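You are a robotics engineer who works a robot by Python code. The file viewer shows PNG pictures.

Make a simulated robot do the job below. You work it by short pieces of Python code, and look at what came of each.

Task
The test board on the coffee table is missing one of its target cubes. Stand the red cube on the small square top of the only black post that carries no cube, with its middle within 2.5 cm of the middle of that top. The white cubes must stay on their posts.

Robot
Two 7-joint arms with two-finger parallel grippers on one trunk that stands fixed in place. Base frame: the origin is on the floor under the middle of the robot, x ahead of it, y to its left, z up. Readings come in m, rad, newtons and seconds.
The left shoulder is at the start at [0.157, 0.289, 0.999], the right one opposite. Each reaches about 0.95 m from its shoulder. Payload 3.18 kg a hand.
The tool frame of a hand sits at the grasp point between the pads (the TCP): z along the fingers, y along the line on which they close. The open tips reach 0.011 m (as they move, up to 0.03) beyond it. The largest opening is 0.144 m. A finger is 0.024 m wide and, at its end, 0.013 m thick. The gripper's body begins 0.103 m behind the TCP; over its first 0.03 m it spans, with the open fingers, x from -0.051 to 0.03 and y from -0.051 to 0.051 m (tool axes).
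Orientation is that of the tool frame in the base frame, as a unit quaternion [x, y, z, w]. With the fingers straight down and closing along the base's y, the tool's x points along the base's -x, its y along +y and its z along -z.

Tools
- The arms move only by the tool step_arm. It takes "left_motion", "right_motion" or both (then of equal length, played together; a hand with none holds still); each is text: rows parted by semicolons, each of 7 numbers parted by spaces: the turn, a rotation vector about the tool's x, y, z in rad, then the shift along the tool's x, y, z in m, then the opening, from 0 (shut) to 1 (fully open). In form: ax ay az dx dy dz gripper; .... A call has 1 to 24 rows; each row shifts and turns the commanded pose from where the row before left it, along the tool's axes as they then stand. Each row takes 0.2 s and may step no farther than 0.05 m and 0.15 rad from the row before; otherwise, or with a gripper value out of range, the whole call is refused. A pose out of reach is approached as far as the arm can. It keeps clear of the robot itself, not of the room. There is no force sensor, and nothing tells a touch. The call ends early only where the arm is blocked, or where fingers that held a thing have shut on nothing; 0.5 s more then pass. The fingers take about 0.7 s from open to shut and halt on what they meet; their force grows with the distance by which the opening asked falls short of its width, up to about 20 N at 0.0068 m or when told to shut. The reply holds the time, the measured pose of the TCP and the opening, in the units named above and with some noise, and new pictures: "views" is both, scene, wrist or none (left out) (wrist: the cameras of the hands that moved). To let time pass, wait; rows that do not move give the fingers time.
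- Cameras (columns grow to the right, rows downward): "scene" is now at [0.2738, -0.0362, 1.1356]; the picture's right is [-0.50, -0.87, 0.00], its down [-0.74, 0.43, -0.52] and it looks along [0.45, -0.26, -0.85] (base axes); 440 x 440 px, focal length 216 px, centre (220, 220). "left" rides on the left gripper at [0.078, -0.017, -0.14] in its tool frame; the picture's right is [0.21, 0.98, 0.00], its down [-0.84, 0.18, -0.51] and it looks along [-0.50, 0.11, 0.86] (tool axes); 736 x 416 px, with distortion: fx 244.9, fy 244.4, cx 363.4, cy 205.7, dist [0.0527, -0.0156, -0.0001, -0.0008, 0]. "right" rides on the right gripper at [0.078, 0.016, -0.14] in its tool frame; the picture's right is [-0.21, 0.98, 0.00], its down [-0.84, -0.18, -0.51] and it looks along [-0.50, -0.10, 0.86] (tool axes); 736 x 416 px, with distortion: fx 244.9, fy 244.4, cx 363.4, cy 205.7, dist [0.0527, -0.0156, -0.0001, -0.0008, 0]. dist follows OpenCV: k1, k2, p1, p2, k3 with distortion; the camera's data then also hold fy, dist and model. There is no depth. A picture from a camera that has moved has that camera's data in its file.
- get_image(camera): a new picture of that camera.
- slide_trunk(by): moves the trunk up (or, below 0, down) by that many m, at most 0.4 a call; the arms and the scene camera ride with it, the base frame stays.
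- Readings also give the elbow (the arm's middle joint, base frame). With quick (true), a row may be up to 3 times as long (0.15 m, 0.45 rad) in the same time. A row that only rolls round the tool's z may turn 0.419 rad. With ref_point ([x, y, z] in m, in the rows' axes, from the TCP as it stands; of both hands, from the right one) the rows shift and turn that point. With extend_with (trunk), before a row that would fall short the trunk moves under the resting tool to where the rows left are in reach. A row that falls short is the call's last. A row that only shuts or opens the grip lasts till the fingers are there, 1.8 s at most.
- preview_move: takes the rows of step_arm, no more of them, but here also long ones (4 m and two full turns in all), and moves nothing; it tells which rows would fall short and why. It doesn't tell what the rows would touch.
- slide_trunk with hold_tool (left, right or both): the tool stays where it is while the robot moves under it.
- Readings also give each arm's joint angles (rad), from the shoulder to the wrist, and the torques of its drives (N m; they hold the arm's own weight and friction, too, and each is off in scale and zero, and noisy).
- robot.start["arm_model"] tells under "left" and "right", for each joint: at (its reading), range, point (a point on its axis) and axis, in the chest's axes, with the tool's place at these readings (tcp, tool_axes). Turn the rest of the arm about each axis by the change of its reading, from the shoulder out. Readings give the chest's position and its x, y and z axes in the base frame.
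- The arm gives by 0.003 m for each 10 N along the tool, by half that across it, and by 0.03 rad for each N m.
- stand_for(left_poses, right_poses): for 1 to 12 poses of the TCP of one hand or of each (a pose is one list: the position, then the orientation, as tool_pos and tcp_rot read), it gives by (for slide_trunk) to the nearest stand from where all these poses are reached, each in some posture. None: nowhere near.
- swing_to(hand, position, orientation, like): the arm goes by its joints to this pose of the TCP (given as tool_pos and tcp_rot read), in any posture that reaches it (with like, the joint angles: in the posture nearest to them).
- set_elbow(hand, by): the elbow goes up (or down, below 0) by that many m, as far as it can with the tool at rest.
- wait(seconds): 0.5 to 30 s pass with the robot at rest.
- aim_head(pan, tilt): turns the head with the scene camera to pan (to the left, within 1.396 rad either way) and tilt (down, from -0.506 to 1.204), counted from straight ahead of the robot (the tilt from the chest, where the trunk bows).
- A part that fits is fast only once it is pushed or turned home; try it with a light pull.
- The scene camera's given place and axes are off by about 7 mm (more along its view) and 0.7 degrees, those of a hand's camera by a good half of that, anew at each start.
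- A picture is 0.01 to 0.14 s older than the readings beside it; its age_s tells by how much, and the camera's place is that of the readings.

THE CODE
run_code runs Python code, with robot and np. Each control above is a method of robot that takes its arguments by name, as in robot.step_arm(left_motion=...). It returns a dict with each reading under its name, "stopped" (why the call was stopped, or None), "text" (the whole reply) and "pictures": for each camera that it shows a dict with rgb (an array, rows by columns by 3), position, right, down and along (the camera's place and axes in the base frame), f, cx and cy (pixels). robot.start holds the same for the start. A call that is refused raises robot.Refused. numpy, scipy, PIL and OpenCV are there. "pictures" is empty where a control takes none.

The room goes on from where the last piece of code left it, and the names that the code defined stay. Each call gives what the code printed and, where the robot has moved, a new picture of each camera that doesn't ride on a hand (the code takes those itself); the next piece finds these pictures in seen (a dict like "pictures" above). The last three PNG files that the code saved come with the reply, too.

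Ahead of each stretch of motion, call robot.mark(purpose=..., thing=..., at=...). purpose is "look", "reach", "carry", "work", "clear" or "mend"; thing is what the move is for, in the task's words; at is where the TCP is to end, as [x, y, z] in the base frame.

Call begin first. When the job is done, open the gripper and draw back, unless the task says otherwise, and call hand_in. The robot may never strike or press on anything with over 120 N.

Request:
begin()

```text
The code runs in /workdir/runs/start0.
time: 0.0
left_tool_pos: [0.633, 0.1076, 0.9232]
left_tcp_rot: [-0.001, 1.0, 0.0, 0.0]
left_width: 0.1441
left_joint angles: [2.456, 0.408, -1.545, 1.574, 2.621, -2.138, 1.936]
left_joint torques: [22.41, 0.6, 9.78, -3.01, 0.09, -0.06, 0.13]
left_elbow: [0.4849, 0.4053, 1.1099]
right_tool_pos: [0.5084, -0.4602, 0.9143]
right_tcp_rot: [0.0, 1.0, -0.001, 0.001]
right_width: 0.1435
right_joint angles: [0.52, 2.257, 0.08, 2.025, 2.679, -1.573, 0.873]
right_joint torques: [10.81, 13.28, 7.57, -4.63, -0.12, -0.02, -0.1]
right_elbow: [0.1976, -0.5693, 1.2298]
trunk travel left (down, up): [-0.089, 0.281]
chest position: [0.1392, 0.0002, 1.01]
chest axes: [[0.8527, 0.0003, -0.5224], [-0.0004, 1.0, 0.0], [0.5224, 0.0002, 0.8527]]
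head pan, tilt: [-0.524, 1.019]
at 0 s; pictures: scene
```

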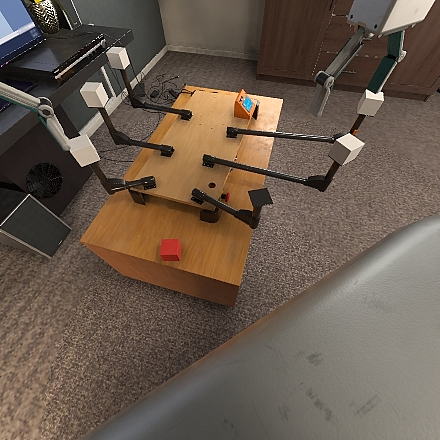

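```python
from PIL import Image
import cv2
print(robot.start.keys())
print(robot.start['text'])
print(robot.start['arm_model'])
P={}
for c in ['scene','left','right']:
    r=robot.get_image(camera=c)
    p=r['pictures'][c]; P[c]=p
    print(c,{k:v for k,v in p.items() if k!='rgb'})
    im=Image.fromarray(p['rgb'])
    s=3 if c=='scene' else 2
    im.resize((im.width*s,im.height*s),Image.BICUBIC).save(f'{c}0.png')
```

```text
dict_keys(['stopped', 'text', 'time', 'left_tool_pos', 'left_tcp_rot', 'left_width', 'left_joint angles', 'left_joint torques', 'left_elbow', 'right_tool_pos', 'right_tcp_rot', 'right_width', 'right_joint angles', 'right_joint torques', 'right_elbow', 'trunk travel left (down, up)', 'chest position', 'chest axes', 'head pan, tilt', 'pictures', 'arm_model'])
time: 0.0
left_tool_pos: [0.633, 0.1076, 0.9232]
left_tcp_rot: [-0.001, 1.0, 0.0, 0.0]
left_width: 0.1441
left_joint angles: [2.456, 0.408, -1.545, 1.574, 2.621, -2.138, 1.936]
left_joint torques: [22.41, 0.6, 9.78, -3.01, 0.09, -0.06, 0.13]
left_elbow: [0.4849, 0.4053, 1.1099]
right_tool_pos: [0.5084, -0.4602, 0.9143]
right_tcp_rot: [0.0, 1.0, -0.001, 0.001]
right_width: 0.1435
right_joint angles: [0.52, 2.257, 0.08, 2.025, 2.679, -1.573, 0.873]
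right_joint torques: [10.81, 13.28, 7.57, -4.63, -0.12, -0.02, -0.1]
right_elbow: [0.1976, -0.5693, 1.2298]
trunk travel left (down, up): [-0.089, 0.281]
chest position: [0.1392, 0.0002, 1.01]
chest axes: [[0.8527, 0.0003, -0.5224], [-0.0004, 1.0, 0.0], [0.5224, 0.0002, 0.8527]]
head pan, tilt: [-0.524, 1.019]
{'left': {'at': [2.45585, 0.40771, -1.54514, 1.57376, 2.62096, -2.13855, 1.93487], 'range': [[-1.15192, 2.96706], [-0.40143, 2.56563], [-2.56563, 2.56563], [0.03491, 2.51327], [-2.86234, 2.86234], [-2.86234, 2.86234], [-3.00197, 3.00197]], 'point': [[0.02, 0.2156, 0.0], [0.02, 0.2886, 0.0], [0.0835, 0.3319, 0.0776], [0.2389, 0.4042, 0.2687], [0.2817, 0.3177, 0.3255], [0.3342, 0.1078, 0.3988], [0.363, 0.1077, 0.3519]], 'axis': [[0.0, -1.0, 0.0], [-0.7739, 0.0, 0.6333], [-0.5814, -0.3965, -0.7105], [0.7801, -0.0235, -0.6252], [-0.2295, 0.9189, -0.3209], [-0.9515, 0.3076, 0.0027], [-0.5231, 0.0004, 0.8523]], 'slides': [False, False, False, False, False, False, False], 'tcp': [0.4655, 0.1077, 0.1849], 'tool_axes': [[-0.8523, -0.0011, -0.5231], [-0.0008, 1.0, -0.0009], [0.5231, -0.0004, -0.8523]]}, 'right': {'at': [0.51976, 2.25689, 0.07994, 2.02476, 2.67978, -1.57184, 0.87284], 'range': [[-1.15192, 2.96706], [-0.40143, 2.56563], [-2.56563, 2.56563], [0.03491, 2.51327], [-2.86234, 2.86234], [-2.86234, 2.86234], [-3.00197, 3.00197]], 'point': [[0.02, -0.2156, 0.0], [0.02, -0.2886, 0.0], [-0.0143, -0.3731, 0.06], [-0.0684, -0.5687, 0.2173], [0.0296, -0.5483, 0.2674], [0.2325, -0.4604, 0.325], [0.2613, -0.4605, 0.2781]], 'axis': [[0.0, -1.0, 0.0], [-0.8679, 0.0, -0.4967], [-0.3146, -0.7738, 0.5498], [-0.4525, 0.6314, 0.6297], [0.8879, 0.3848, 0.2522], [0.8269, -0.5568, -0.0786], [0.5233, -0.0009, -0.8522]], 'slides': [False, False, False, False, False, False, False], 'tcp':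 [0.3639, -0.4606, 0.1111], 'tool_axes': [[-0.8522, -0.0002, -0.5233], [0.0003, 1.0, -0.0008], [0.5233, -0.0009, -0.8522]]}}
scene {'position': array([ 0.2738, -0.0362,  1.1356]), 'right': array([-0.4995, -0.8663,  0.    ]), 'down': array([-0.7375,  0.4252, -0.5247]), 'along': array([ 0.4545, -0.2621, -0.8513]), 'f': 216.0, 'cx': 220.0, 'cy': 220.0, 'age_s': 0.031}
left {'position': array([0.555 , 0.0905, 1.0635]), 'right': array([-2.098e-01,  9.778e-01, -3.000e-04]), 'down': array([0.8417, 0.1807, 0.5088]), 'along': array([ 0.4975,  0.1065, -0.8609]), 'f': 244.9, 'cx': 363.4, 'cy': 205.7, 'fy': 244.4, 'dist': array([ 0.0527, -0.0156, -0.0001, -0.0008,  0.    ]), 'model': 'radial', 'age_s': 0.018}
right {'position': array([ 0.4303, -0.4425,  1.0533]), 'right': array([2.092e-01, 9.779e-01, 4.000e-04]), 'down': array([ 0.8418, -0.1804,  0.5088]), 'along': array([ 0.4977, -0.1061, -0.8609]), 'f': 244.9, 'cx': 363.4, 'cy': 205.7, 'fy': 244.4, 'dist': array([ 0.0527, -0.0156, -0.0001, -0.0008,  0.    ]), 'model': 'radial', 'age_s': 0.019}
at 0 s; pictures: scene0.png, left0.png, right0.png
```

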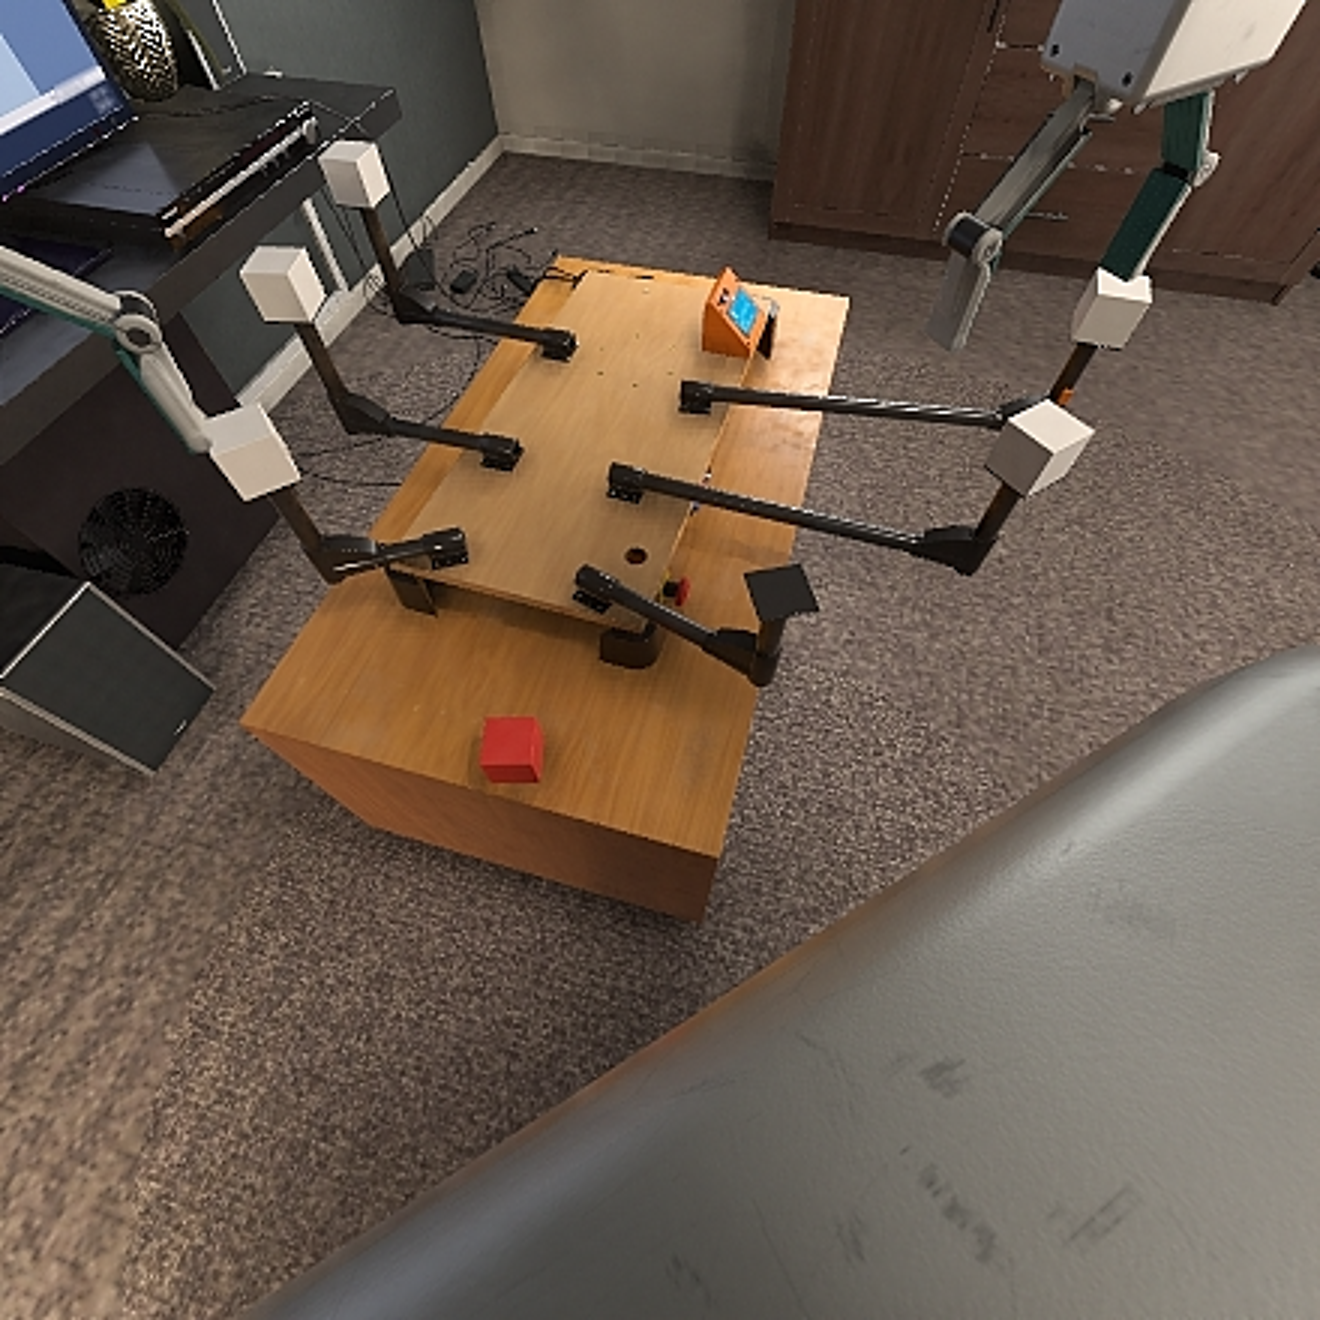

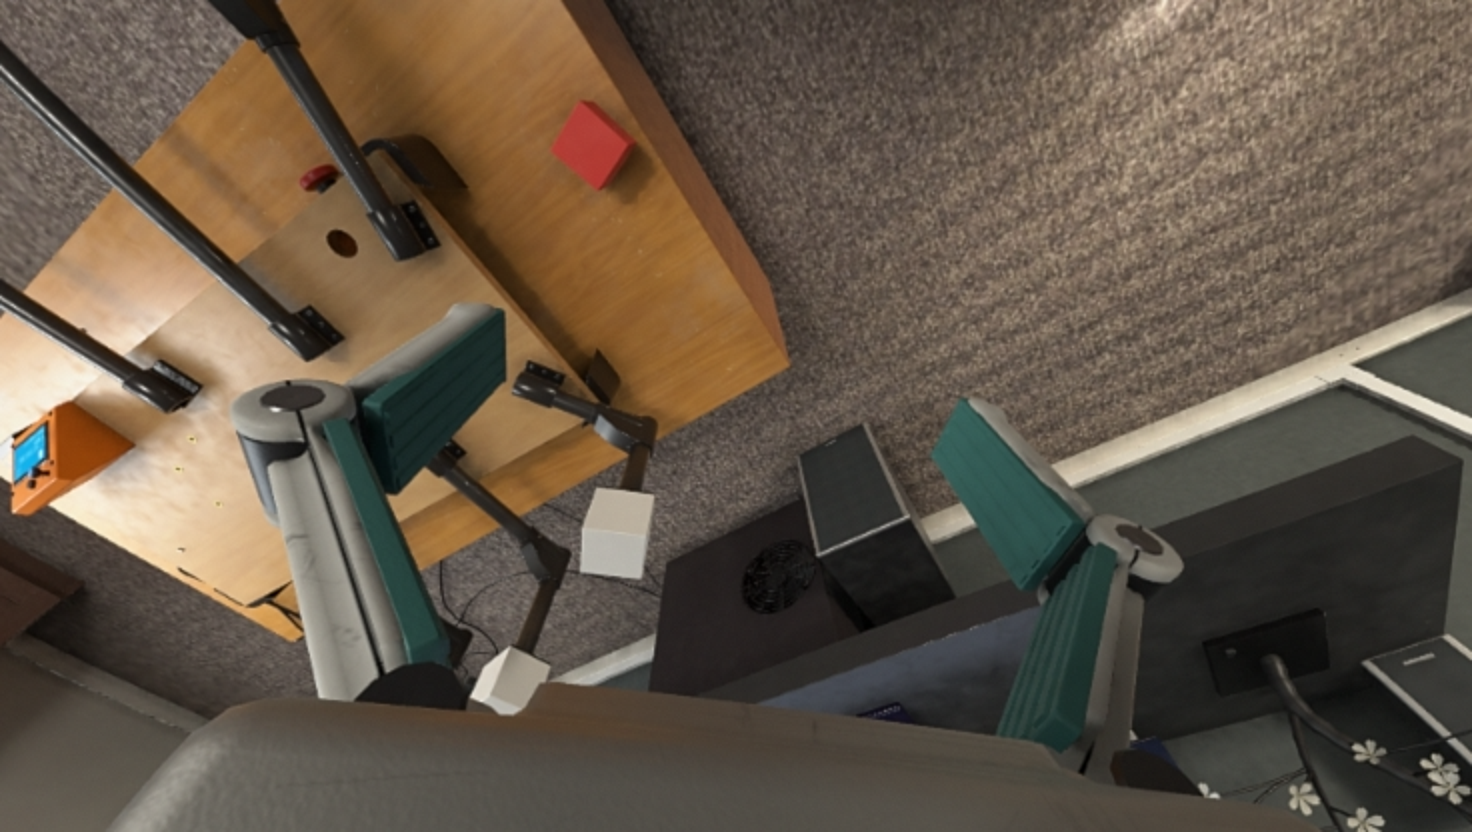

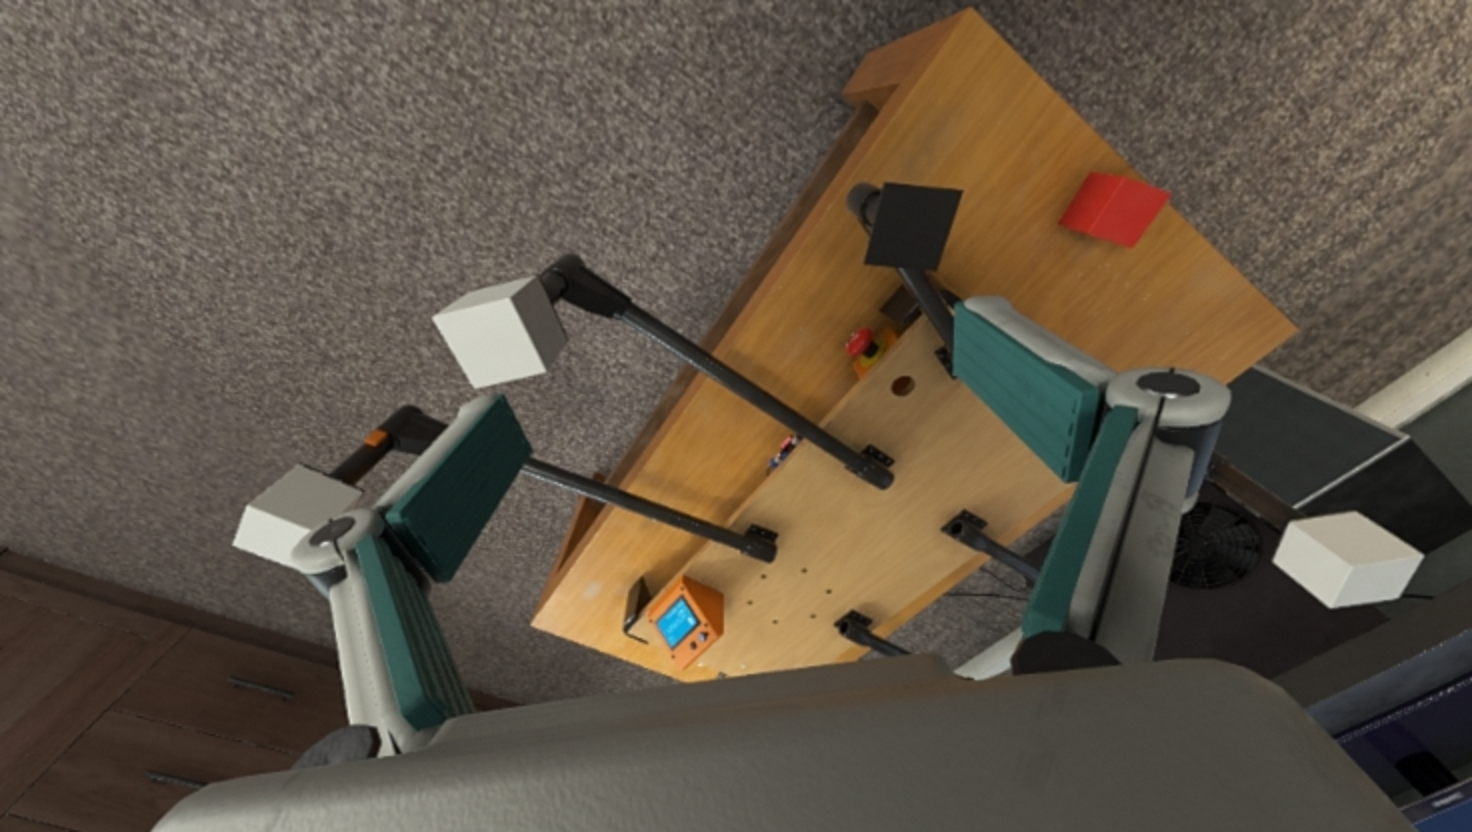

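```python
def crop(p,cx,cy,h,s,name=None):
    a=p['rgb']; x0=int(cx-h);y0=int(cy-h)
    im=Image.fromarray(a).crop((x0,y0,x0+2*h,y0+2*h)).resize((2*h*s,2*h*s),Image.BICUBIC)
    if name: im.save(name)
    return im,(x0,y0)
def sheet(ims,name):
    W=sum(i.width for i in ims);H=max(i.height for i in ims)
    o=Image.new('RGB',(W,H));x=0
    for i in ims:o.paste(i,(x,0));x+=i.width
    o.save(name)
a=[crop(P['scene'],170,250,20,14),crop(P['left'],297,72,35,8),crop(P['right'],557,105,35,8)]
print([x[1] for x in a]);sheet([x[0] for x in a],'cube.png')
a=[crop(P['scene'],260,205,28,14),crop(P['right'],455,113,40,10)]
print([x[1] for x in a]);sheet([x[0] for x in a],'post.png')
```

```text
[(150, 230), (262, 37), (522, 70)]
[(232, 177), (415, 73)]
at 0 s; pictures: cube.png, post.png
```

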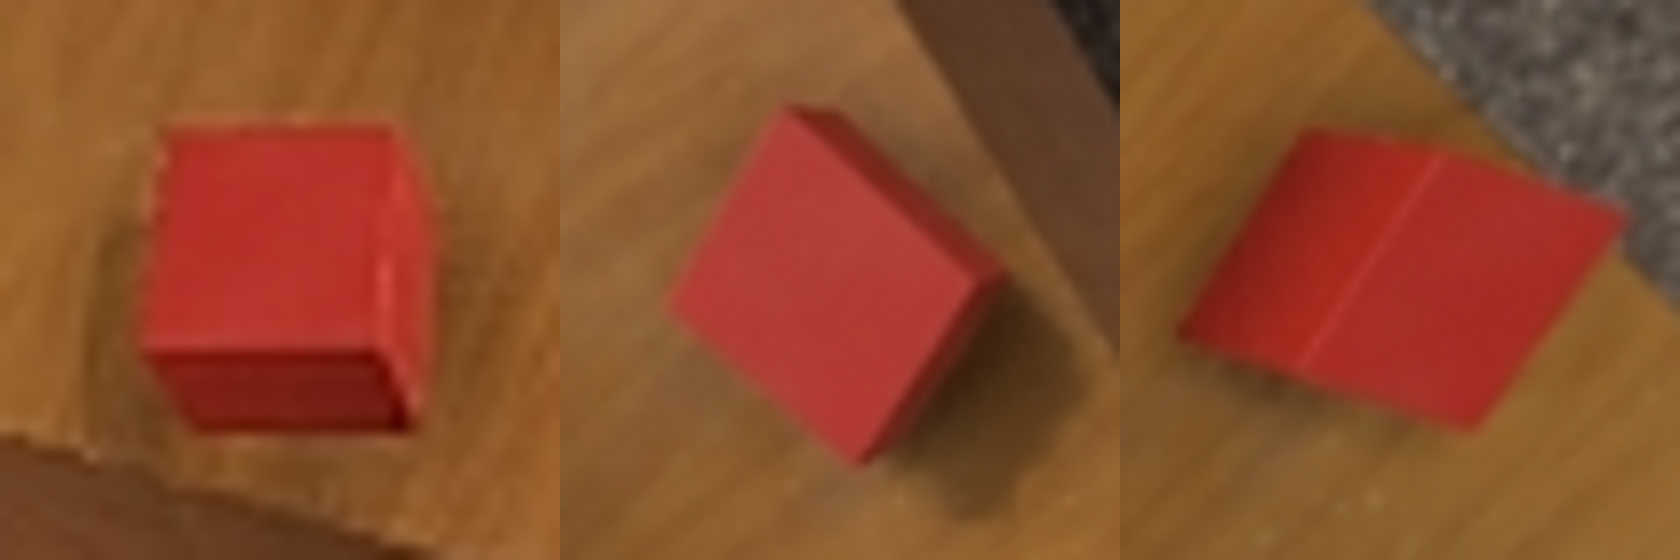

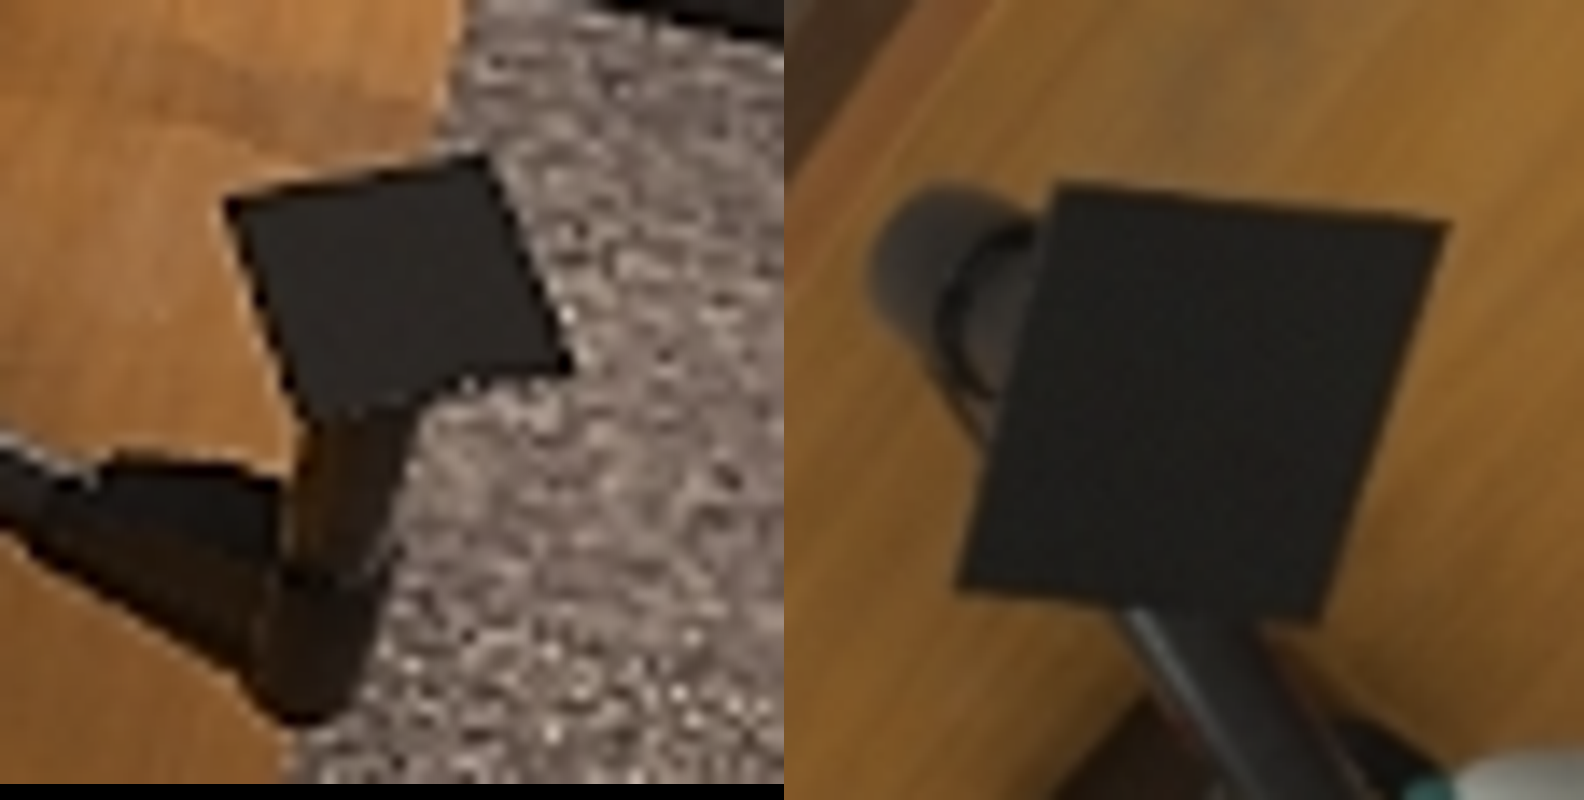

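```python
from scipy.spatial.transform import Rotation as R
def ray(p,u,v):
    f=p['f'];fy=p.get('fy',f)
    if 'dist' in p:
        K=np.array([[f,0,p['cx']],[0,fy,p['cy']],[0,0,1.]])
        x,y=cv2.undistortPointsIter(np.array([[[u,v]]],float),K,np.array(p['dist'],float),None,None,(3,100,1e-9))[0,0]
    else: x=(u-p['cx'])/f;y=(v-p['cy'])/fy
    d=x*p['right']+y*p['down']+p['along']
    return np.array(p['position']),d/np.linalg.norm(d)
def proj(p,X):
    d=np.array(X)-p['position'];z=d@p['along'];x=d@p['right']/z;y=d@p['down']/z
    if 'dist' in p:
        k1,k2,p1,p2,k3=p['dist'];r2=x*x+y*y;k=1+k1*r2+k2*r2*r2+k3*r2**3
        x,y=x*k+2*p1*x*y+p2*(r2+2*x*x),y*k+p1*(r2+2*y*y)+2*p2*x*y
    return np.array([p['f']*x+p['cx'],p.get('fy',p['f'])*y+p['cy']])
def tri(rs):
    A=np.zeros((3,3));b=np.zeros(3)
    for o,d in rs:
        M=np.eye(3)-np.outer(d,d);A+=M;b+=M@o
    X=np.linalg.solve(A,b)
    return X,[round(float(np.linalg.norm(np.cross(X-o,d))),4) for o,d in rs]
def onz(p,u,v,z):
    o,d=ray(p,u,v);return o+d*(z-o[2])/d[2]
np.set_printoptions(precision=4,suppress=True)
cs=[(150+u/14,230+v/14) for u,v in [(165,127),(397,125),(380,348),(138,350)]]
cl=[(262+(u-560)/8,37+v/8) for u,v in [(860,468),(665,305),(785,108),(980,278)]]
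cr=[(522+(u-1120)/8,70+v/8) for u,v in [(1474,436),(1303,372),(1442,152),(1632,212)]]
C=[]
for a,b,c in zip(cs,cl,cr):
    X,e=tri([ray(P['scene'],*a),ray(P['left'],*b),ray(P['right'],*c)]);C.append(X);print(X,e)
C=np.array(C);print(C.mean(0),[np.linalg.norm(C[i]-C[i-1]) for i in range(4)],[np.degrees(np.arctan2(*(C[i]-C[i-1])[[1,0]])) for i in range(4)])
ps=[(232+u/14,177+v/14) for u,v in [(220,198),(487,152),(577,372),(305,425)]]
pr=[(415+(u-784)/10,73+v/10) for u,v in [(1320,628),(953,590),(1057,180),(1452,222)]]
Q=[]
for a,b in zip(ps,pr):
    X,e=tri([ray(P['scene'],*a),ray(P['right'],*b)]);Q.append(X);print(X,e)
Q=np.array(Q);print(Q.mean(0),[np.linalg.norm(Q[i]-Q[i-1]) for i in range(4)],[np.degrees(np.arctan2(*(Q[i]-Q[i-1])[[1,0]])) for i in range(4)])
print('table corner L',tri([ray(P['scene'],241/3,722/3),ray(P['left'],789/2,366/2),ray(P['right'],1298/2,329/2)]))
print('table corner R',tri([ray(P['scene'],719/3,858/3),ray(P['right'],973/2,8/2)]))
print('hole',tri([ray(P['scene'],636/3,555/3),ray(P['left'],342/2,243/2),ray(P['right'],903/2,386/2)]))
print('white R1',tri([ray(P['scene'],1040/3,447/3),ray(P['right'],500/2,332/2)]))
print('white R2',tri([ray(P['scene'],1111/3,308/3),ray(P['right'],295/2,520/2)]))
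print('white L1',tri([ray(P['scene'],252/3,452/3),ray(P['left'],618/2,533/2),ray(P['right'],1347/2,558/2)]))
print('white L2',tri([ray(P['scene'],283/3,284/3),ray(P['left'],510/2,682/2)]))
```

```text
[ 0.6508 -0.0302  0.4843] [0.0028, 0.0016, 0.0017]
[ 0.6223 -0.0795  0.4871] [0.003, 0.0009, 0.0022]
[ 0.5736 -0.0527  0.4843] [0.0028, 0.001, 0.002]
[ 0.5995 -0.0033  0.4853] [0.0032, 0.0015, 0.0022]
[ 0.6115 -0.0414  0.4853] [np.float64(0.05790765772230108), np.float64(0.056999101336503884), np.float64(0.05572917919327167), np.float64(0.05573706458655867)] [np.float64(-27.65930329376329), np.float64(-119.98414112358866), np.float64(151.15330212667774), np.float64(62.284741068812245)]
[ 0.5702 -0.2995  0.6575] [0.0025, 0.0025]
[ 0.5532 -0.3551  0.6554] [0.0035, 0.0035]
[ 0.4978 -0.3366  0.657 ] [0.0045, 0.0045]
[ 0.5144 -0.2821  0.6589] [0.003, 0.003]
[ 0.5339 -0.3183  0.6572] [np.float64(0.058565931249936566), np.float64(0.058105829920425255), np.float64(0.058408132493448485), np.float64(0.05699503590184279)] [np.float64(-17.34448234155259), np.float64(-107.08196740246265), np.float64(161.56940863999918), np.float64(73.09678941570718)]
table corner L (array([0.8292, 0.2358, 0.4264]), [0.0054, 0.0047, 0.0024])
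table corner R (array([ 0.3985, -0.1859,  0.4254]), [0.0045, 0.0045])
hole (array([ 0.7584, -0.2848,  0.5064]), [0.0037, 0.0021, 0.0022])
white R1 (array([ 0.5406, -0.6487,  0.6797]), [0.0047, 0.0047])
white R2 (array([ 0.6932, -0.9497,  0.6636]), [0.0033, 0.0033])
white L1 (array([0.9157, 0.0588, 0.7049]), [0.0045, 0.0044, 0.0015])
white L2 (array([ 1.1781, -0.04  ,  0.7141]), [0.0001, 0.0001])
at 0 s; pictures: none, as the robot has not moved
```

```python
from scipy.interpolate import CubicSpline, PchipInterpolator
from scipy.spatial.transform import Slerp
Rdown=R.from_quat([0,1,0,0])
def Ryaw(d): return R.from_euler('z',d,degrees=True)*Rdown
def make(p0,R0,way,R1,g0,g1,vmax=0.042,n=None,ramp=0.25):
    W=np.array([p0]+list(way),float)
    s=np.r_[0,np.cumsum(np.linalg.norm(np.diff(W,axis=0),axis=1))]
    sp=PchipInterpolator(s,W)
    D=sp(np.linspace(0,s[-1],600));L=np.r_[0,np.cumsum(np.linalg.norm(np.diff(D,axis=0),axis=1))]
    if n is None: n=max(3,int(np.ceil(L[-1]/vmax/(1-ramp))))
    t=(np.arange(n)+.5)/n
    v=np.minimum(1,np.minimum(t,1-t)/ramp);u=np.cumsum(v)/v.sum();u[-1]=1
    pts=np.array([np.interp(u*L[-1],L,D[:,k]) for k in range(3)]).T
    Rs=Slerp([0,1],R.concatenate([R0,R1]))(np.clip(u,0,1))
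    rows=[];pp=np.array(p0,float);Rp=R0
    for i in range(n):
        rv=(Rp.inv()*Rs[i]).as_rotvec();d=Rp.inv().apply(pts[i]-pp)
        rows.append(' '.join(f'{x:.5f}' for x in [*rv,*d,g0+(g1-g0)*u[i]]));pp=pts[i];Rp=Rs[i]
    return '; '.join(rows),pts
st=robot.start
p0=np.array(st['right_tool_pos']);R0=R.from_quat(st['right_tcp_rot'])
pre=np.array([0.610,-0.043,0.535])
m1,pts=make(p0,R0,[[0.545,-0.29,0.82],[0.582,-0.15,0.68],[0.604,-0.065,0.58],pre],Ryaw(-28.5),1,0.70,ramp=0.2)
print(pts)
print(robot.preview_move(right_motion=m1+'; 0 0 0 0 0 0.04 0.7; 0 0 0 0 0 0.035 0.7')['text'])
```

```text
[[ 0.5094 -0.4551  0.9123]
 [ 0.5125 -0.4398  0.9059]
 [ 0.5176 -0.4146  0.8946]
 [ 0.5248 -0.3801  0.8771]
 [ 0.5322 -0.3456  0.8573]
 [ 0.5398 -0.3123  0.8358]
 [ 0.5474 -0.2801  0.8125]
 [ 0.555  -0.25    0.7866]
 [ 0.5626 -0.2218  0.7586]
 [ 0.57   -0.1947  0.7295]
 [ 0.5772 -0.1681  0.7   ]
 [ 0.5843 -0.1412  0.6706]
 [ 0.5913 -0.1139  0.6416]
 [ 0.5981 -0.0876  0.6116]
 [ 0.604  -0.065   0.58  ]
 [ 0.6075 -0.0519  0.5555]
 [ 0.6094 -0.0451  0.5402]
 [ 0.61   -0.043   0.535 ]]
right hand would fall short: row 13, 14, 15, 16, 17, 18, 19, 20 (row 13: joint 1, 2 at its end (1 is at the shoulder); short by 0.041 m and 0.035 rad; another posture of the arm reaches the last pose; with extend_with the robot looks for a place from which the rows are in reach)
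at 0 s; pictures: scene
```

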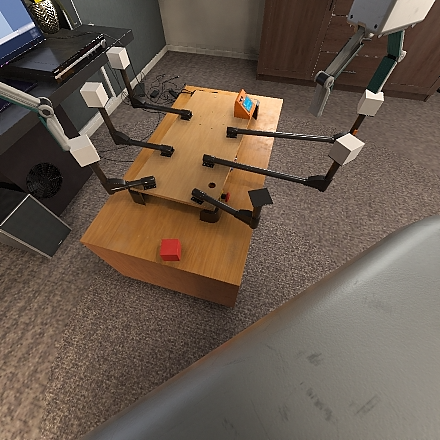

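```python
from scipy.optimize import least_squares
AM=robot.start['arm_model']
def fk(q,hand='right',st=robot.start):
    m=AM[hand];Rc=np.array(st['chest axes']).T;pc=np.array(st['chest position'])
    Rt=np.eye(3);t=np.zeros(3);pts=[]
    for i in range(7):
        a=np.array(m['axis'][i]);a=a/np.linalg.norm(a);p=np.array(m['point'][i])
        pts.append(pc+Rc@(Rt@p+t))
        Ri=R.from_rotvec(a*(q[i]-m['at'][i])).as_matrix()
        t=Rt@(p-Ri@p)+t;Rt=Rt@Ri
    return pc+Rc@(Rt@np.array(m['tcp'])+t),Rc@Rt@np.array(m['tool_axes']).T,np.array(pts)
q0=np.array(st['right_joint angles']);print(fk(q0))
rg=np.array(AM['right']['range'])
def ik(p,Rg,qs,w=0.003,hand='right',st=robot.start,mg=0.03):
    rg=np.array(AM[hand]['range'])
    def f(q):
        a,b,_=fk(q,hand,st)
        return np.r_[a-p,0.3*(R.from_matrix(b)*Rg.inv()).as_rotvec(),w*(q-qs)]
    r=least_squares(f,np.clip(qs,rg[:,0]+mg+1e-3,rg[:,1]-mg-1e-3),bounds=(rg[:,0]+mg,rg[:,1]-mg))
    return r.x,np.linalg.norm(r.fun[:6])
grasp=np.array([0.6115,-0.0414,0.46]);place=np.array([0.534,-0.318,0.69])
rng=np.random.default_rng(0)
for nm,p,y in [('grasp',grasp,-28.5),('place',place,-17.4)]:
    print(nm);S=[]
    for k in range(40):
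        qs=q0 if k==0 else rng.uniform(rg[:,0],rg[:,1])
        q,e=ik(p,Ryaw(y),qs,w=0.001)
        if e<0.002:S.append((np.linalg.norm(q-q0),q,fk(q)[2][3]))
    for s in sorted(S,key=lambda s:s[0])[:14]:print(round(s[0],2),s[1].round(2),s[2].round(3))
print(robot.stand_for(right_poses=[[*grasp,*Ryaw(-28.5).as_quat()],[*place,*Ryaw(-17.4).as_quat()]])['text'])
```

```text
(array([ 0.5076, -0.4606,  0.9147]), array([[-1.    , -0.0014,  0.0008],
       [-0.0014,  1.    , -0.0025],
       [-0.0008, -0.0024, -1.    ]]), array([[ 0.1563, -0.2154,  0.9996],
       [ 0.1564, -0.2884,  0.9996],
       [ 0.1585, -0.3729,  1.0686],
       [ 0.1946, -0.5685,  1.2311],
       [ 0.3043, -0.548 ,  1.2226],
       [ 0.5073, -0.46  ,  1.1657],
       [ 0.5074, -0.4602,  1.1107]]))
grasp
3.25 [ 1.33  0.16 -1.22  1.31  1.36 -1.85  2.11] [ 0.42  -0.317  0.748]
3.27 [ 1.36  0.17 -1.27  1.31  1.39 -1.81  2.12] [ 0.427 -0.32   0.756]
3.36 [ 0.98 -0.12 -0.58  1.31  0.89 -2.17  1.85] [ 0.331 -0.227  0.685]
3.55 [ 1.72  0.18 -1.82  1.31  1.64 -1.39  2.15] [ 0.488 -0.323  0.849]
3.64 [ 0.87 -0.37 -0.23  1.31  0.47 -2.14  1.54] [ 0.293 -0.15   0.69 ]
3.64 [ 0.87 -0.37 -0.23  1.31  0.47 -2.13  1.54] [ 0.292 -0.15   0.69 ]
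3.64 [ 0.87 -0.37 -0.23  1.31  0.47 -2.13  1.54] [ 0.292 -0.15   0.69 ]
3.64 [ 0.87 -0.37 -0.23  1.31  0.47 -2.13  1.54] [ 0.292 -0.15   0.69 ]
3.64 [ 0.87 -0.37 -0.23  1.31  0.47 -2.13  1.54] [ 0.292 -0.15   0.69 ]
3.97 [ 2.    0.03 -2.3   1.31  1.9  -0.97  2.06] [ 0.516 -0.274  0.936]
4.19 [ 2.12 -0.1  -2.54  1.31  2.11 -0.76  1.94] [ 0.516 -0.233  0.972]
6.01 [ 0.91 -0.26 -0.38  1.31  2.29  2.17 -2.97] [ 0.307 -0.185  0.683]
6.62 [ 2.12 -0.1  -2.54  1.31 -1.42  0.76 -1.59] [ 0.516 -0.233  0.972]
6.77 [ 1.98  0.04 -2.27  1.31 -1.8   1.   -1.6 ] [ 0.515 -0.279  0.93 ]
place
1.45 [-0.23  2.54  0.32  2.17  2.07 -0.8   1.52] [ 0.392 -0.488  1.196]
1.45 [-0.23  2.54  0.32  2.17  2.07 -0.8   1.52] [ 0.392 -0.488  1.196]
1.45 [-0.23  2.54  0.32  2.17  2.07 -0.8   1.52] [ 0.392 -0.488  1.196]
1.45 [-0.23  2.54  0.32  2.17  2.07 -0.8   1.52] [ 0.392 -0.488  1.196]
1.45 [-0.23  2.53  0.32  2.17  2.06 -0.8   1.52] [ 0.391 -0.489  1.195]
2.4 [ 1.35  0.97 -0.83  2.17  2.13 -2.34  2.17] [ 0.332 -0.576  0.859]
2.4 [ 1.33  0.96 -0.8   2.17  2.14 -2.37  2.19] [ 0.332 -0.574  0.854]
2.41 [ 1.47  1.02 -0.97  2.17  2.09 -2.2   2.1 ] [ 0.336 -0.585  0.884]
2.5 [ 1.21  0.87 -0.63  2.17  2.26 -2.61  2.32] [ 0.328 -0.556  0.819]
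2.71 [ 1.88  1.1  -1.47  2.17  2.01 -1.87  1.97] [ 0.346 -0.598  0.956]
3.17 [ 2.27  1.07 -1.93  2.17  1.98 -1.6   1.87] [ 0.356 -0.594  1.019]
3.89 [ 2.75  0.86 -2.54  2.17  1.98 -1.15  1.7 ] [ 0.376 -0.552  1.126]
3.89 [ 2.75  0.86 -2.54  2.17  1.98 -1.15  1.7 ] [ 0.376 -0.552  1.126]
5.67 [-0.23  2.54  0.32  2.17 -1.49  0.8  -2.04] [ 0.392 -0.488  1.196]
by: 0.0
at 0 s; pictures: scene
```

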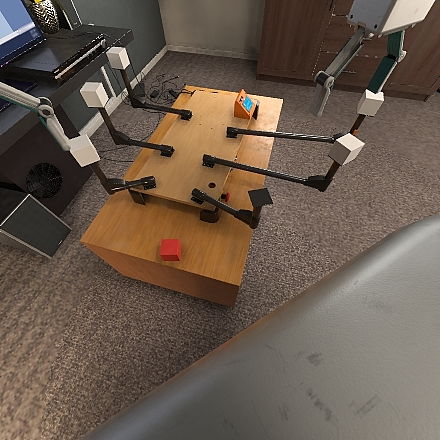

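```python
for tgt in [[0.58,-0.16,0.73],[0.60,-0.10,0.62],[0.61,-0.05,0.55]]:
  for like in [[1.8,0.6,-1.6,1.8,1.9,-1.7,2.1],[1.55,0.6,-1.3,1.8,1.9,-1.9,2.1]]:
    q1,e=ik(np.array(tgt),Ryaw(-28.5),np.array(like))
    print(tgt,q1.round(2),e.round(4))
    for t in np.linspace(0,1,9):
        a,b,J=fk(q0+(q1-q0)*t)
        print('  ',a.round(3),'z',b[:,2].round(2),'wrist',J[5].round(3),'elb',J[3].round(3))
```

```text
[0.58, -0.16, 0.73] [ 2.12  0.63 -1.63  1.96  2.13 -1.84  2.41] 0.0
   [ 0.508 -0.461  0.915] z [ 0. -0. -1.] wrist [ 0.507 -0.46   1.166] elb [ 0.195 -0.568  1.231]
   [ 0.493 -0.498  0.882] z [ 0.04  0.12 -0.99] wrist [ 0.484 -0.529  1.131] elb [ 0.159 -0.613  1.168]
   [ 0.491 -0.499  0.834] z [ 0.05  0.25 -0.97] wrist [ 0.479 -0.561  1.077] elb [ 0.151 -0.641  1.094]
   [ 0.502 -0.464  0.786] z [ 0.03  0.36 -0.93] wrist [ 0.496 -0.554  1.02 ] elb [ 0.173 -0.653  1.023]
   [ 0.522 -0.404  0.75 ] z [-0.02  0.42 -0.91] wrist [ 0.528 -0.511  0.978] elb [ 0.22  -0.647  0.967]
   [ 0.543 -0.331  0.73 ] z [-0.09  0.42 -0.9 ] wrist [ 0.564 -0.437  0.956] elb [ 0.284 -0.624  0.934]
   [ 0.558 -0.259  0.723] z [-0.12  0.35 -0.93] wrist [ 0.589 -0.346  0.956] elb [ 0.354 -0.587  0.929]
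   [ 0.568 -0.199  0.724] z [-0.11  0.2  -0.97] wrist [ 0.594 -0.249  0.968] elb [ 0.419 -0.537  0.952]
   [ 0.58 -0.16  0.73] z [-0.  0. -1.] wrist [ 0.58  -0.16   0.981] elb [ 0.469 -0.478  0.998]
[0.58, -0.16, 0.73] [ 1.94  0.62 -1.41  1.96  2.15 -2.06  2.51] 0.0
   [ 0.508 -0.461  0.915] z [ 0. -0. -1.] wrist [ 0.507 -0.46   1.166] elb [ 0.195 -0.568  1.231]
   [ 0.492 -0.498  0.882] z [ 0.02  0.11 -0.99] wrist [ 0.487 -0.524  1.132] elb [ 0.163 -0.612  1.168]
   [ 0.486 -0.502  0.835] z [ 0.02  0.22 -0.98] wrist [ 0.482 -0.556  1.08 ] elb [ 0.156 -0.641  1.096]
   [ 0.494 -0.474  0.787] z [-0.01  0.31 -0.95] wrist [ 0.497 -0.552  1.025] elb [ 0.175 -0.652  1.024]
   [ 0.512 -0.421  0.748] z [-0.06  0.37 -0.93] wrist [ 0.527 -0.513  0.981] elb [ 0.218 -0.647  0.964]
   [ 0.533 -0.354  0.725] z [-0.11  0.36 -0.92] wrist [ 0.561 -0.445  0.957] elb [ 0.277 -0.625  0.923]
   [ 0.552 -0.282  0.716] z [-0.14  0.3  -0.95] wrist [ 0.587 -0.356  0.953] elb [ 0.345 -0.587  0.907]
   [ 0.567 -0.215  0.719] z [-0.11  0.17 -0.98] wrist [ 0.595 -0.258  0.965] elb [ 0.411 -0.537  0.916]
   [ 0.58 -0.16  0.73] z [-0.  0. -1.] wrist [ 0.58  -0.16   0.981] elb [ 0.466 -0.476  0.949]
[0.6, -0.1, 0.62] [ 1.89  0.44 -1.64  1.74  1.87 -1.74  2.36] 0.0
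   [ 0.508 -0.461  0.915] z [ 0. -0. -1.] wrist [ 0.507 -0.46   1.166] elb [ 0.195 -0.568  1.231]
   [ 0.501 -0.508  0.87 ] z [ 0.04  0.12 -0.99] wrist [ 0.491 -0.538  1.119] elb [ 0.165 -0.617  1.16 ]
   [ 0.502 -0.514  0.805] z [ 0.04  0.25 -0.97] wrist [ 0.491 -0.576  1.048] elb [ 0.162 -0.645  1.078]
   [ 0.516 -0.48   0.737] z [ 0.01  0.35 -0.94] wrist [ 0.512 -0.568  0.972] elb [ 0.187 -0.652  0.999]
   [ 0.537 -0.413  0.681] z [-0.05  0.41 -0.91] wrist [ 0.55  -0.515  0.91 ] elb [ 0.236 -0.639  0.933]
   [ 0.559 -0.326  0.644] z [-0.12  0.41 -0.91] wrist [ 0.589 -0.428  0.871] elb [ 0.302 -0.605  0.889]
   [ 0.575 -0.237  0.624] z [-0.16  0.33 -0.93] wrist [ 0.615 -0.319  0.858] elb [ 0.373 -0.554  0.873]
   [ 0.587 -0.159  0.618] z [-0.13  0.18 -0.97] wrist [ 0.619 -0.205  0.862] elb [ 0.439 -0.489  0.885]
   [ 0.6  -0.1   0.62] z [-0.  0. -1.] wrist [ 0.6   -0.1    0.871] elb [ 0.49  -0.415  0.919]
[0.6, -0.1, 0.62] [ 1.7   0.43 -1.39  1.74  1.85 -1.99  2.42] 0.0
   [ 0.508 -0.461  0.915] z [ 0. -0. -1.] wrist [ 0.507 -0.46   1.166] elb [ 0.195 -0.568  1.231]
   [ 0.499 -0.509  0.871] z [ 0.02  0.1  -0.99] wrist [ 0.494 -0.534  1.12 ] elb [ 0.169 -0.616  1.16 ]
   [ 0.498 -0.52   0.807] z [ 0.01  0.2  -0.98] wrist [ 0.494 -0.571  1.052] elb [ 0.166 -0.645  1.079]
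   [ 0.508 -0.494  0.738] z [-0.02  0.29 -0.96] wrist [ 0.513 -0.567  0.978] elb [ 0.188 -0.652  0.998]
   [ 0.527 -0.437  0.678] z [-0.08  0.34 -0.94] wrist [ 0.547 -0.521  0.914] elb [ 0.231 -0.639  0.927]
   [ 0.549 -0.357  0.637] z [-0.14  0.33 -0.93] wrist [ 0.584 -0.44   0.871] elb [ 0.29  -0.605  0.875]
   [ 0.57  -0.268  0.615] z [-0.17  0.26 -0.95] wrist [ 0.612 -0.334  0.853] elb [ 0.356 -0.554  0.847]
   [ 0.587 -0.18   0.61 ] z [-0.13  0.14 -0.98] wrist [ 0.619 -0.216  0.857] elb [ 0.42  -0.488  0.844]
   [ 0.6  -0.1   0.62] z [-0.  0. -1.] wrist [ 0.6   -0.1    0.871] elb [ 0.472 -0.412  0.864]
[0.61, -0.05, 0.55] [ 1.76  0.28 -1.65  1.53  1.73 -1.66  2.29] 0.0
   [ 0.508 -0.461  0.915] z [ 0. -0. -1.] wrist [ 0.507 -0.46   1.166] elb [ 0.195 -0.568  1.231]
   [ 0.508 -0.515  0.863] z [ 0.05  0.13 -0.99] wrist [ 0.496 -0.548  1.112] elb [ 0.168 -0.62   1.153]
   [ 0.513 -0.527  0.786] z [ 0.05  0.26 -0.96] wrist [ 0.499 -0.591  1.028] elb [ 0.168 -0.648  1.064]
   [ 0.528 -0.491  0.703] z [ 0.01  0.36 -0.93] wrist [ 0.524 -0.582  0.937] elb [ 0.196 -0.651  0.977]
   [ 0.55  -0.416  0.632] z [-0.06  0.42 -0.9 ] wrist [ 0.564 -0.522  0.859] elb [ 0.248 -0.629  0.904]
   [ 0.571 -0.318  0.583] z [-0.14  0.41 -0.9 ] wrist [ 0.606 -0.422  0.808] elb [ 0.314 -0.585  0.855]
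   [ 0.585 -0.215  0.555] z [-0.19  0.33 -0.93] wrist [ 0.633 -0.298  0.788] elb [ 0.384 -0.521  0.834]
   [ 0.596 -0.124  0.546] z [-0.15  0.18 -0.97] wrist [ 0.634 -0.168  0.79 ] elb [ 0.447 -0.444  0.842]
   [ 0.61 -0.05  0.55] z [-0.  0. -1.] wrist [ 0.61  -0.05   0.801] elb [ 0.492 -0.358  0.873]
[0.61, -0.05, 0.55] [ 1.58  0.27 -1.4   1.53  1.66 -1.9   2.32] 0.0
   [ 0.508 -0.461  0.915] z [ 0. -0. -1.] wrist [ 0.507 -0.46   1.166] elb [ 0.195 -0.568  1.231]
   [ 0.507 -0.517  0.864] z [ 0.04  0.11 -0.99] wrist [ 0.498 -0.544  1.114] elb [ 0.172 -0.619  1.153]
   [ 0.51  -0.535  0.789] z [ 0.03  0.21 -0.98] wrist [ 0.502 -0.587  1.034] elb [ 0.172 -0.648  1.065]
   [ 0.522 -0.509  0.705] z [-0.01  0.29 -0.96] wrist [ 0.525 -0.583  0.944] elb [ 0.195 -0.651  0.976]
   [ 0.541 -0.445  0.629] z [-0.08  0.34 -0.94] wrist [ 0.561 -0.531  0.864] elb [ 0.24  -0.629  0.899]
   [ 0.563 -0.353  0.575] z [-0.15  0.34 -0.93] wrist [ 0.601 -0.438  0.808] elb [ 0.299 -0.585  0.841]
   [ 0.583 -0.249  0.545] z [-0.18  0.26 -0.95] wrist [ 0.629 -0.316  0.782] elb [ 0.363 -0.521  0.808]
   [ 0.598 -0.146  0.538] z [-0.15  0.14 -0.98] wrist [ 0.635 -0.181  0.783] elb [ 0.422 -0.443  0.802]
   [ 0.61 -0.05  0.55] z [-0.  0. -1.] wrist [ 0.61  -0.05   0.801] elb [ 0.467 -0.355  0.82 ]
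at 0 s; pictures: none, as the robot has not moved
```

```python
for tgt in [[0.565,-0.22,0.80]]:
  for like in [[1.9,0.8,-1.45,2.0,2.2,-1.9,2.2]]:
    q1,e=ik(np.array(tgt),Ryaw(-28.5),np.array(like))
    print(tgt,q1.round(2),e.round(4))
    for t in np.linspace(0,1,9):
        a,b,J=fk(q0+(q1-q0)*t)
        print('  ',a.round(3),'z',b[:,2].round(2),'wrist',J[5].round(3),'elb',J[3].round(3))
m,pts=make(np.array(tgt),Ryaw(-28.5),[[0.588,-0.135,0.67],[0.605,-0.065,0.58],pre,grasp],Ryaw(-28.5),1,.7)
q=q1.copy()
for p in pts:
    q,e=ik(p,Ryaw(-28.5),q);print(p.round(3),q.round(2),fk(q)[2][3].round(3))
```

```text
[0.565, -0.22, 0.8] [ 2.18  0.8  -1.5   2.05  2.35 -2.04  2.43] 0.0
   [ 0.508 -0.461  0.915] z [ 0. -0. -1.] wrist [ 0.507 -0.46   1.166] elb [ 0.195 -0.568  1.231]
   [ 0.488 -0.494  0.892] z [ 0.03  0.11 -0.99] wrist [ 0.481 -0.521  1.142] elb [ 0.156 -0.609  1.175]
   [ 0.48  -0.495  0.857] z [ 0.04  0.23 -0.97] wrist [ 0.471 -0.552  1.101] elb [ 0.144 -0.637  1.109]
   [ 0.486 -0.469  0.821] z [ 0.02  0.33 -0.94] wrist [ 0.481 -0.551  1.058] elb [ 0.159 -0.651  1.045]
   [ 0.502 -0.422  0.794] z [-0.02  0.39 -0.92] wrist [ 0.507 -0.519  1.025] elb [ 0.198 -0.651  0.992]
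   [ 0.521 -0.364  0.781] z [-0.07  0.39 -0.92] wrist [ 0.539 -0.462  1.011] elb [ 0.255 -0.638  0.96 ]
   [ 0.538 -0.305  0.779] z [-0.1   0.32 -0.94] wrist [ 0.564 -0.386  1.015] elb [ 0.32  -0.612  0.954]
   [ 0.552 -0.255  0.786] z [-0.09  0.19 -0.98] wrist [ 0.573 -0.303  1.032] elb [ 0.382 -0.575  0.975]
   [ 0.565 -0.22   0.8  ] z [-0.  0. -1.] wrist [ 0.565 -0.22   1.051] elb [ 0.431 -0.528  1.019]
[ 0.566 -0.217  0.795] [ 2.17  0.79 -1.5   2.05  2.33 -2.03  2.43] [ 0.434 -0.526  1.016]
[ 0.569 -0.207  0.779] [ 2.14  0.77 -1.5   2.04  2.28 -2.01  2.44] [ 0.44  -0.518  1.006]
[ 0.573 -0.191  0.752] [ 2.08  0.72 -1.51  2.01  2.2  -1.97  2.44] [ 0.451 -0.505  0.989]
[ 0.579 -0.169  0.719] [ 2.01  0.66 -1.52  1.97  2.11 -1.94  2.44] [ 0.462 -0.485  0.967]
[ 0.585 -0.146  0.685] [ 1.94  0.59 -1.53  1.91  2.02 -1.9   2.43] [ 0.472 -0.464  0.944]
[ 0.591 -0.122  0.653] [ 1.88  0.51 -1.54  1.84  1.94 -1.86  2.41] [ 0.48  -0.44   0.922]
[ 0.598 -0.096  0.622] [ 1.83  0.43 -1.55  1.75  1.87 -1.83  2.39] [ 0.485 -0.413  0.901]
[ 0.604 -0.071  0.59 ] [ 1.77  0.36 -1.56  1.65  1.8  -1.79  2.36] [ 0.488 -0.386  0.88 ]
[ 0.608 -0.05   0.556] [ 1.72  0.28 -1.57  1.54  1.72 -1.74  2.32] [ 0.486 -0.36   0.859]
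[ 0.611 -0.042  0.516] [ 1.66  0.24 -1.58  1.45  1.64 -1.68  2.25] [ 0.479 -0.345  0.838]
[ 0.611 -0.042  0.485] [ 1.61  0.22 -1.59  1.38  1.58 -1.62  2.2 ] [ 0.472 -0.337  0.822]
[ 0.611 -0.041  0.466] [ 1.58  0.2  -1.6   1.33  1.55 -1.58  2.16] [ 0.467 -0.331  0.813]
[ 0.612 -0.041  0.46 ] [ 1.57  0.2  -1.6   1.31  1.54 -1.57  2.15] [ 0.466 -0.329  0.81 ]
at 0 s; pictures: none, as the robot has not moved
```

```python
wp=np.array([0.565,-0.22,0.80])
q1,e=ik(wp,Ryaw(-28.5),np.array([2.3,0.8,-1.65,2.05,2.35,-1.9,2.36]));print(q1,fk(q1)[2][3],min(fk(q0+(q1-q0)*t)[0][2] for t in np.linspace(0,1,20)))
robot.mark(purpose='reach',thing='red cube',at=grasp.tolist())
r=robot.swing_to(hand='right',position=wp.tolist(),orientation=Ryaw(-28.5).as_quat().tolist(),like=q1.tolist())
print(r['text'])
def snap(c,name,s=2):
    p=robot.get_image(camera=c)['pictures'][c]
    im=Image.fromarray(p['rgb']);im.resize((im.width*s,im.height*s),Image.BICUBIC).save(name);return p
P1=snap('right','r1.png')
def pose(r): return np.array(r['right_tool_pos']),R.from_quat(r['right_tcp_rot'])
m2,pts=make(*pose(r),[[0.588,-0.135,0.67],[0.605,-0.065,0.58],pre],Ryaw(-28.5),1,.7)
print(robot.preview_move(right_motion=m2+'; 0 0 0 0 0 0.04 0.7; 0 0 0 0 0 0.035 0.7')['text'])
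```

```text
[ 2.3057  0.8023 -1.643   2.0506  2.3256 -1.9042  2.3534] [ 0.4276 -0.5283  1.0482] 0.7812343543784691
time: 4.6
left_tool_pos: [0.6327, 0.1077, 0.9236]
left_tcp_rot: [-0.001, 1.0, 0.0, 0.001]
left_width: 0.1441
left_joint angles: [2.452, 0.408, -1.545, 1.574, 2.62, -2.138, 1.936]
left_joint torques: [21.66, 0.97, 9.67, -3.01, -0.02, 0.0, 0.08]
left_elbow: [0.4826, 0.4055, 1.1115]
right_tool_pos: [0.5631, -0.2194, 0.7998]
right_tcp_rot: [0.246, 0.969, 0.002, 0.001]
right_width: 0.1435
right_joint angles: [2.32, 0.803, -1.662, 2.054, 2.321, -1.883, 2.344]
right_joint torques: [19.69, -1.32, 9.23, -0.25, -0.19, 0.03, -0.08]
right_elbow: [0.4306, -0.5282, 1.0514]
trunk travel left (down, up): [-0.089, 0.281]
chest position: [0.1394, 0.001, 1.0107]
chest axes: [[0.8539, -0.0001, -0.5205], [0.0, 1.0, -0.0001], [0.5205, 0.0001, 0.8539]]
head pan, tilt: [-0.524, 1.019]
every row is in reach
at 5 s; pictures: scene, r1.png
```

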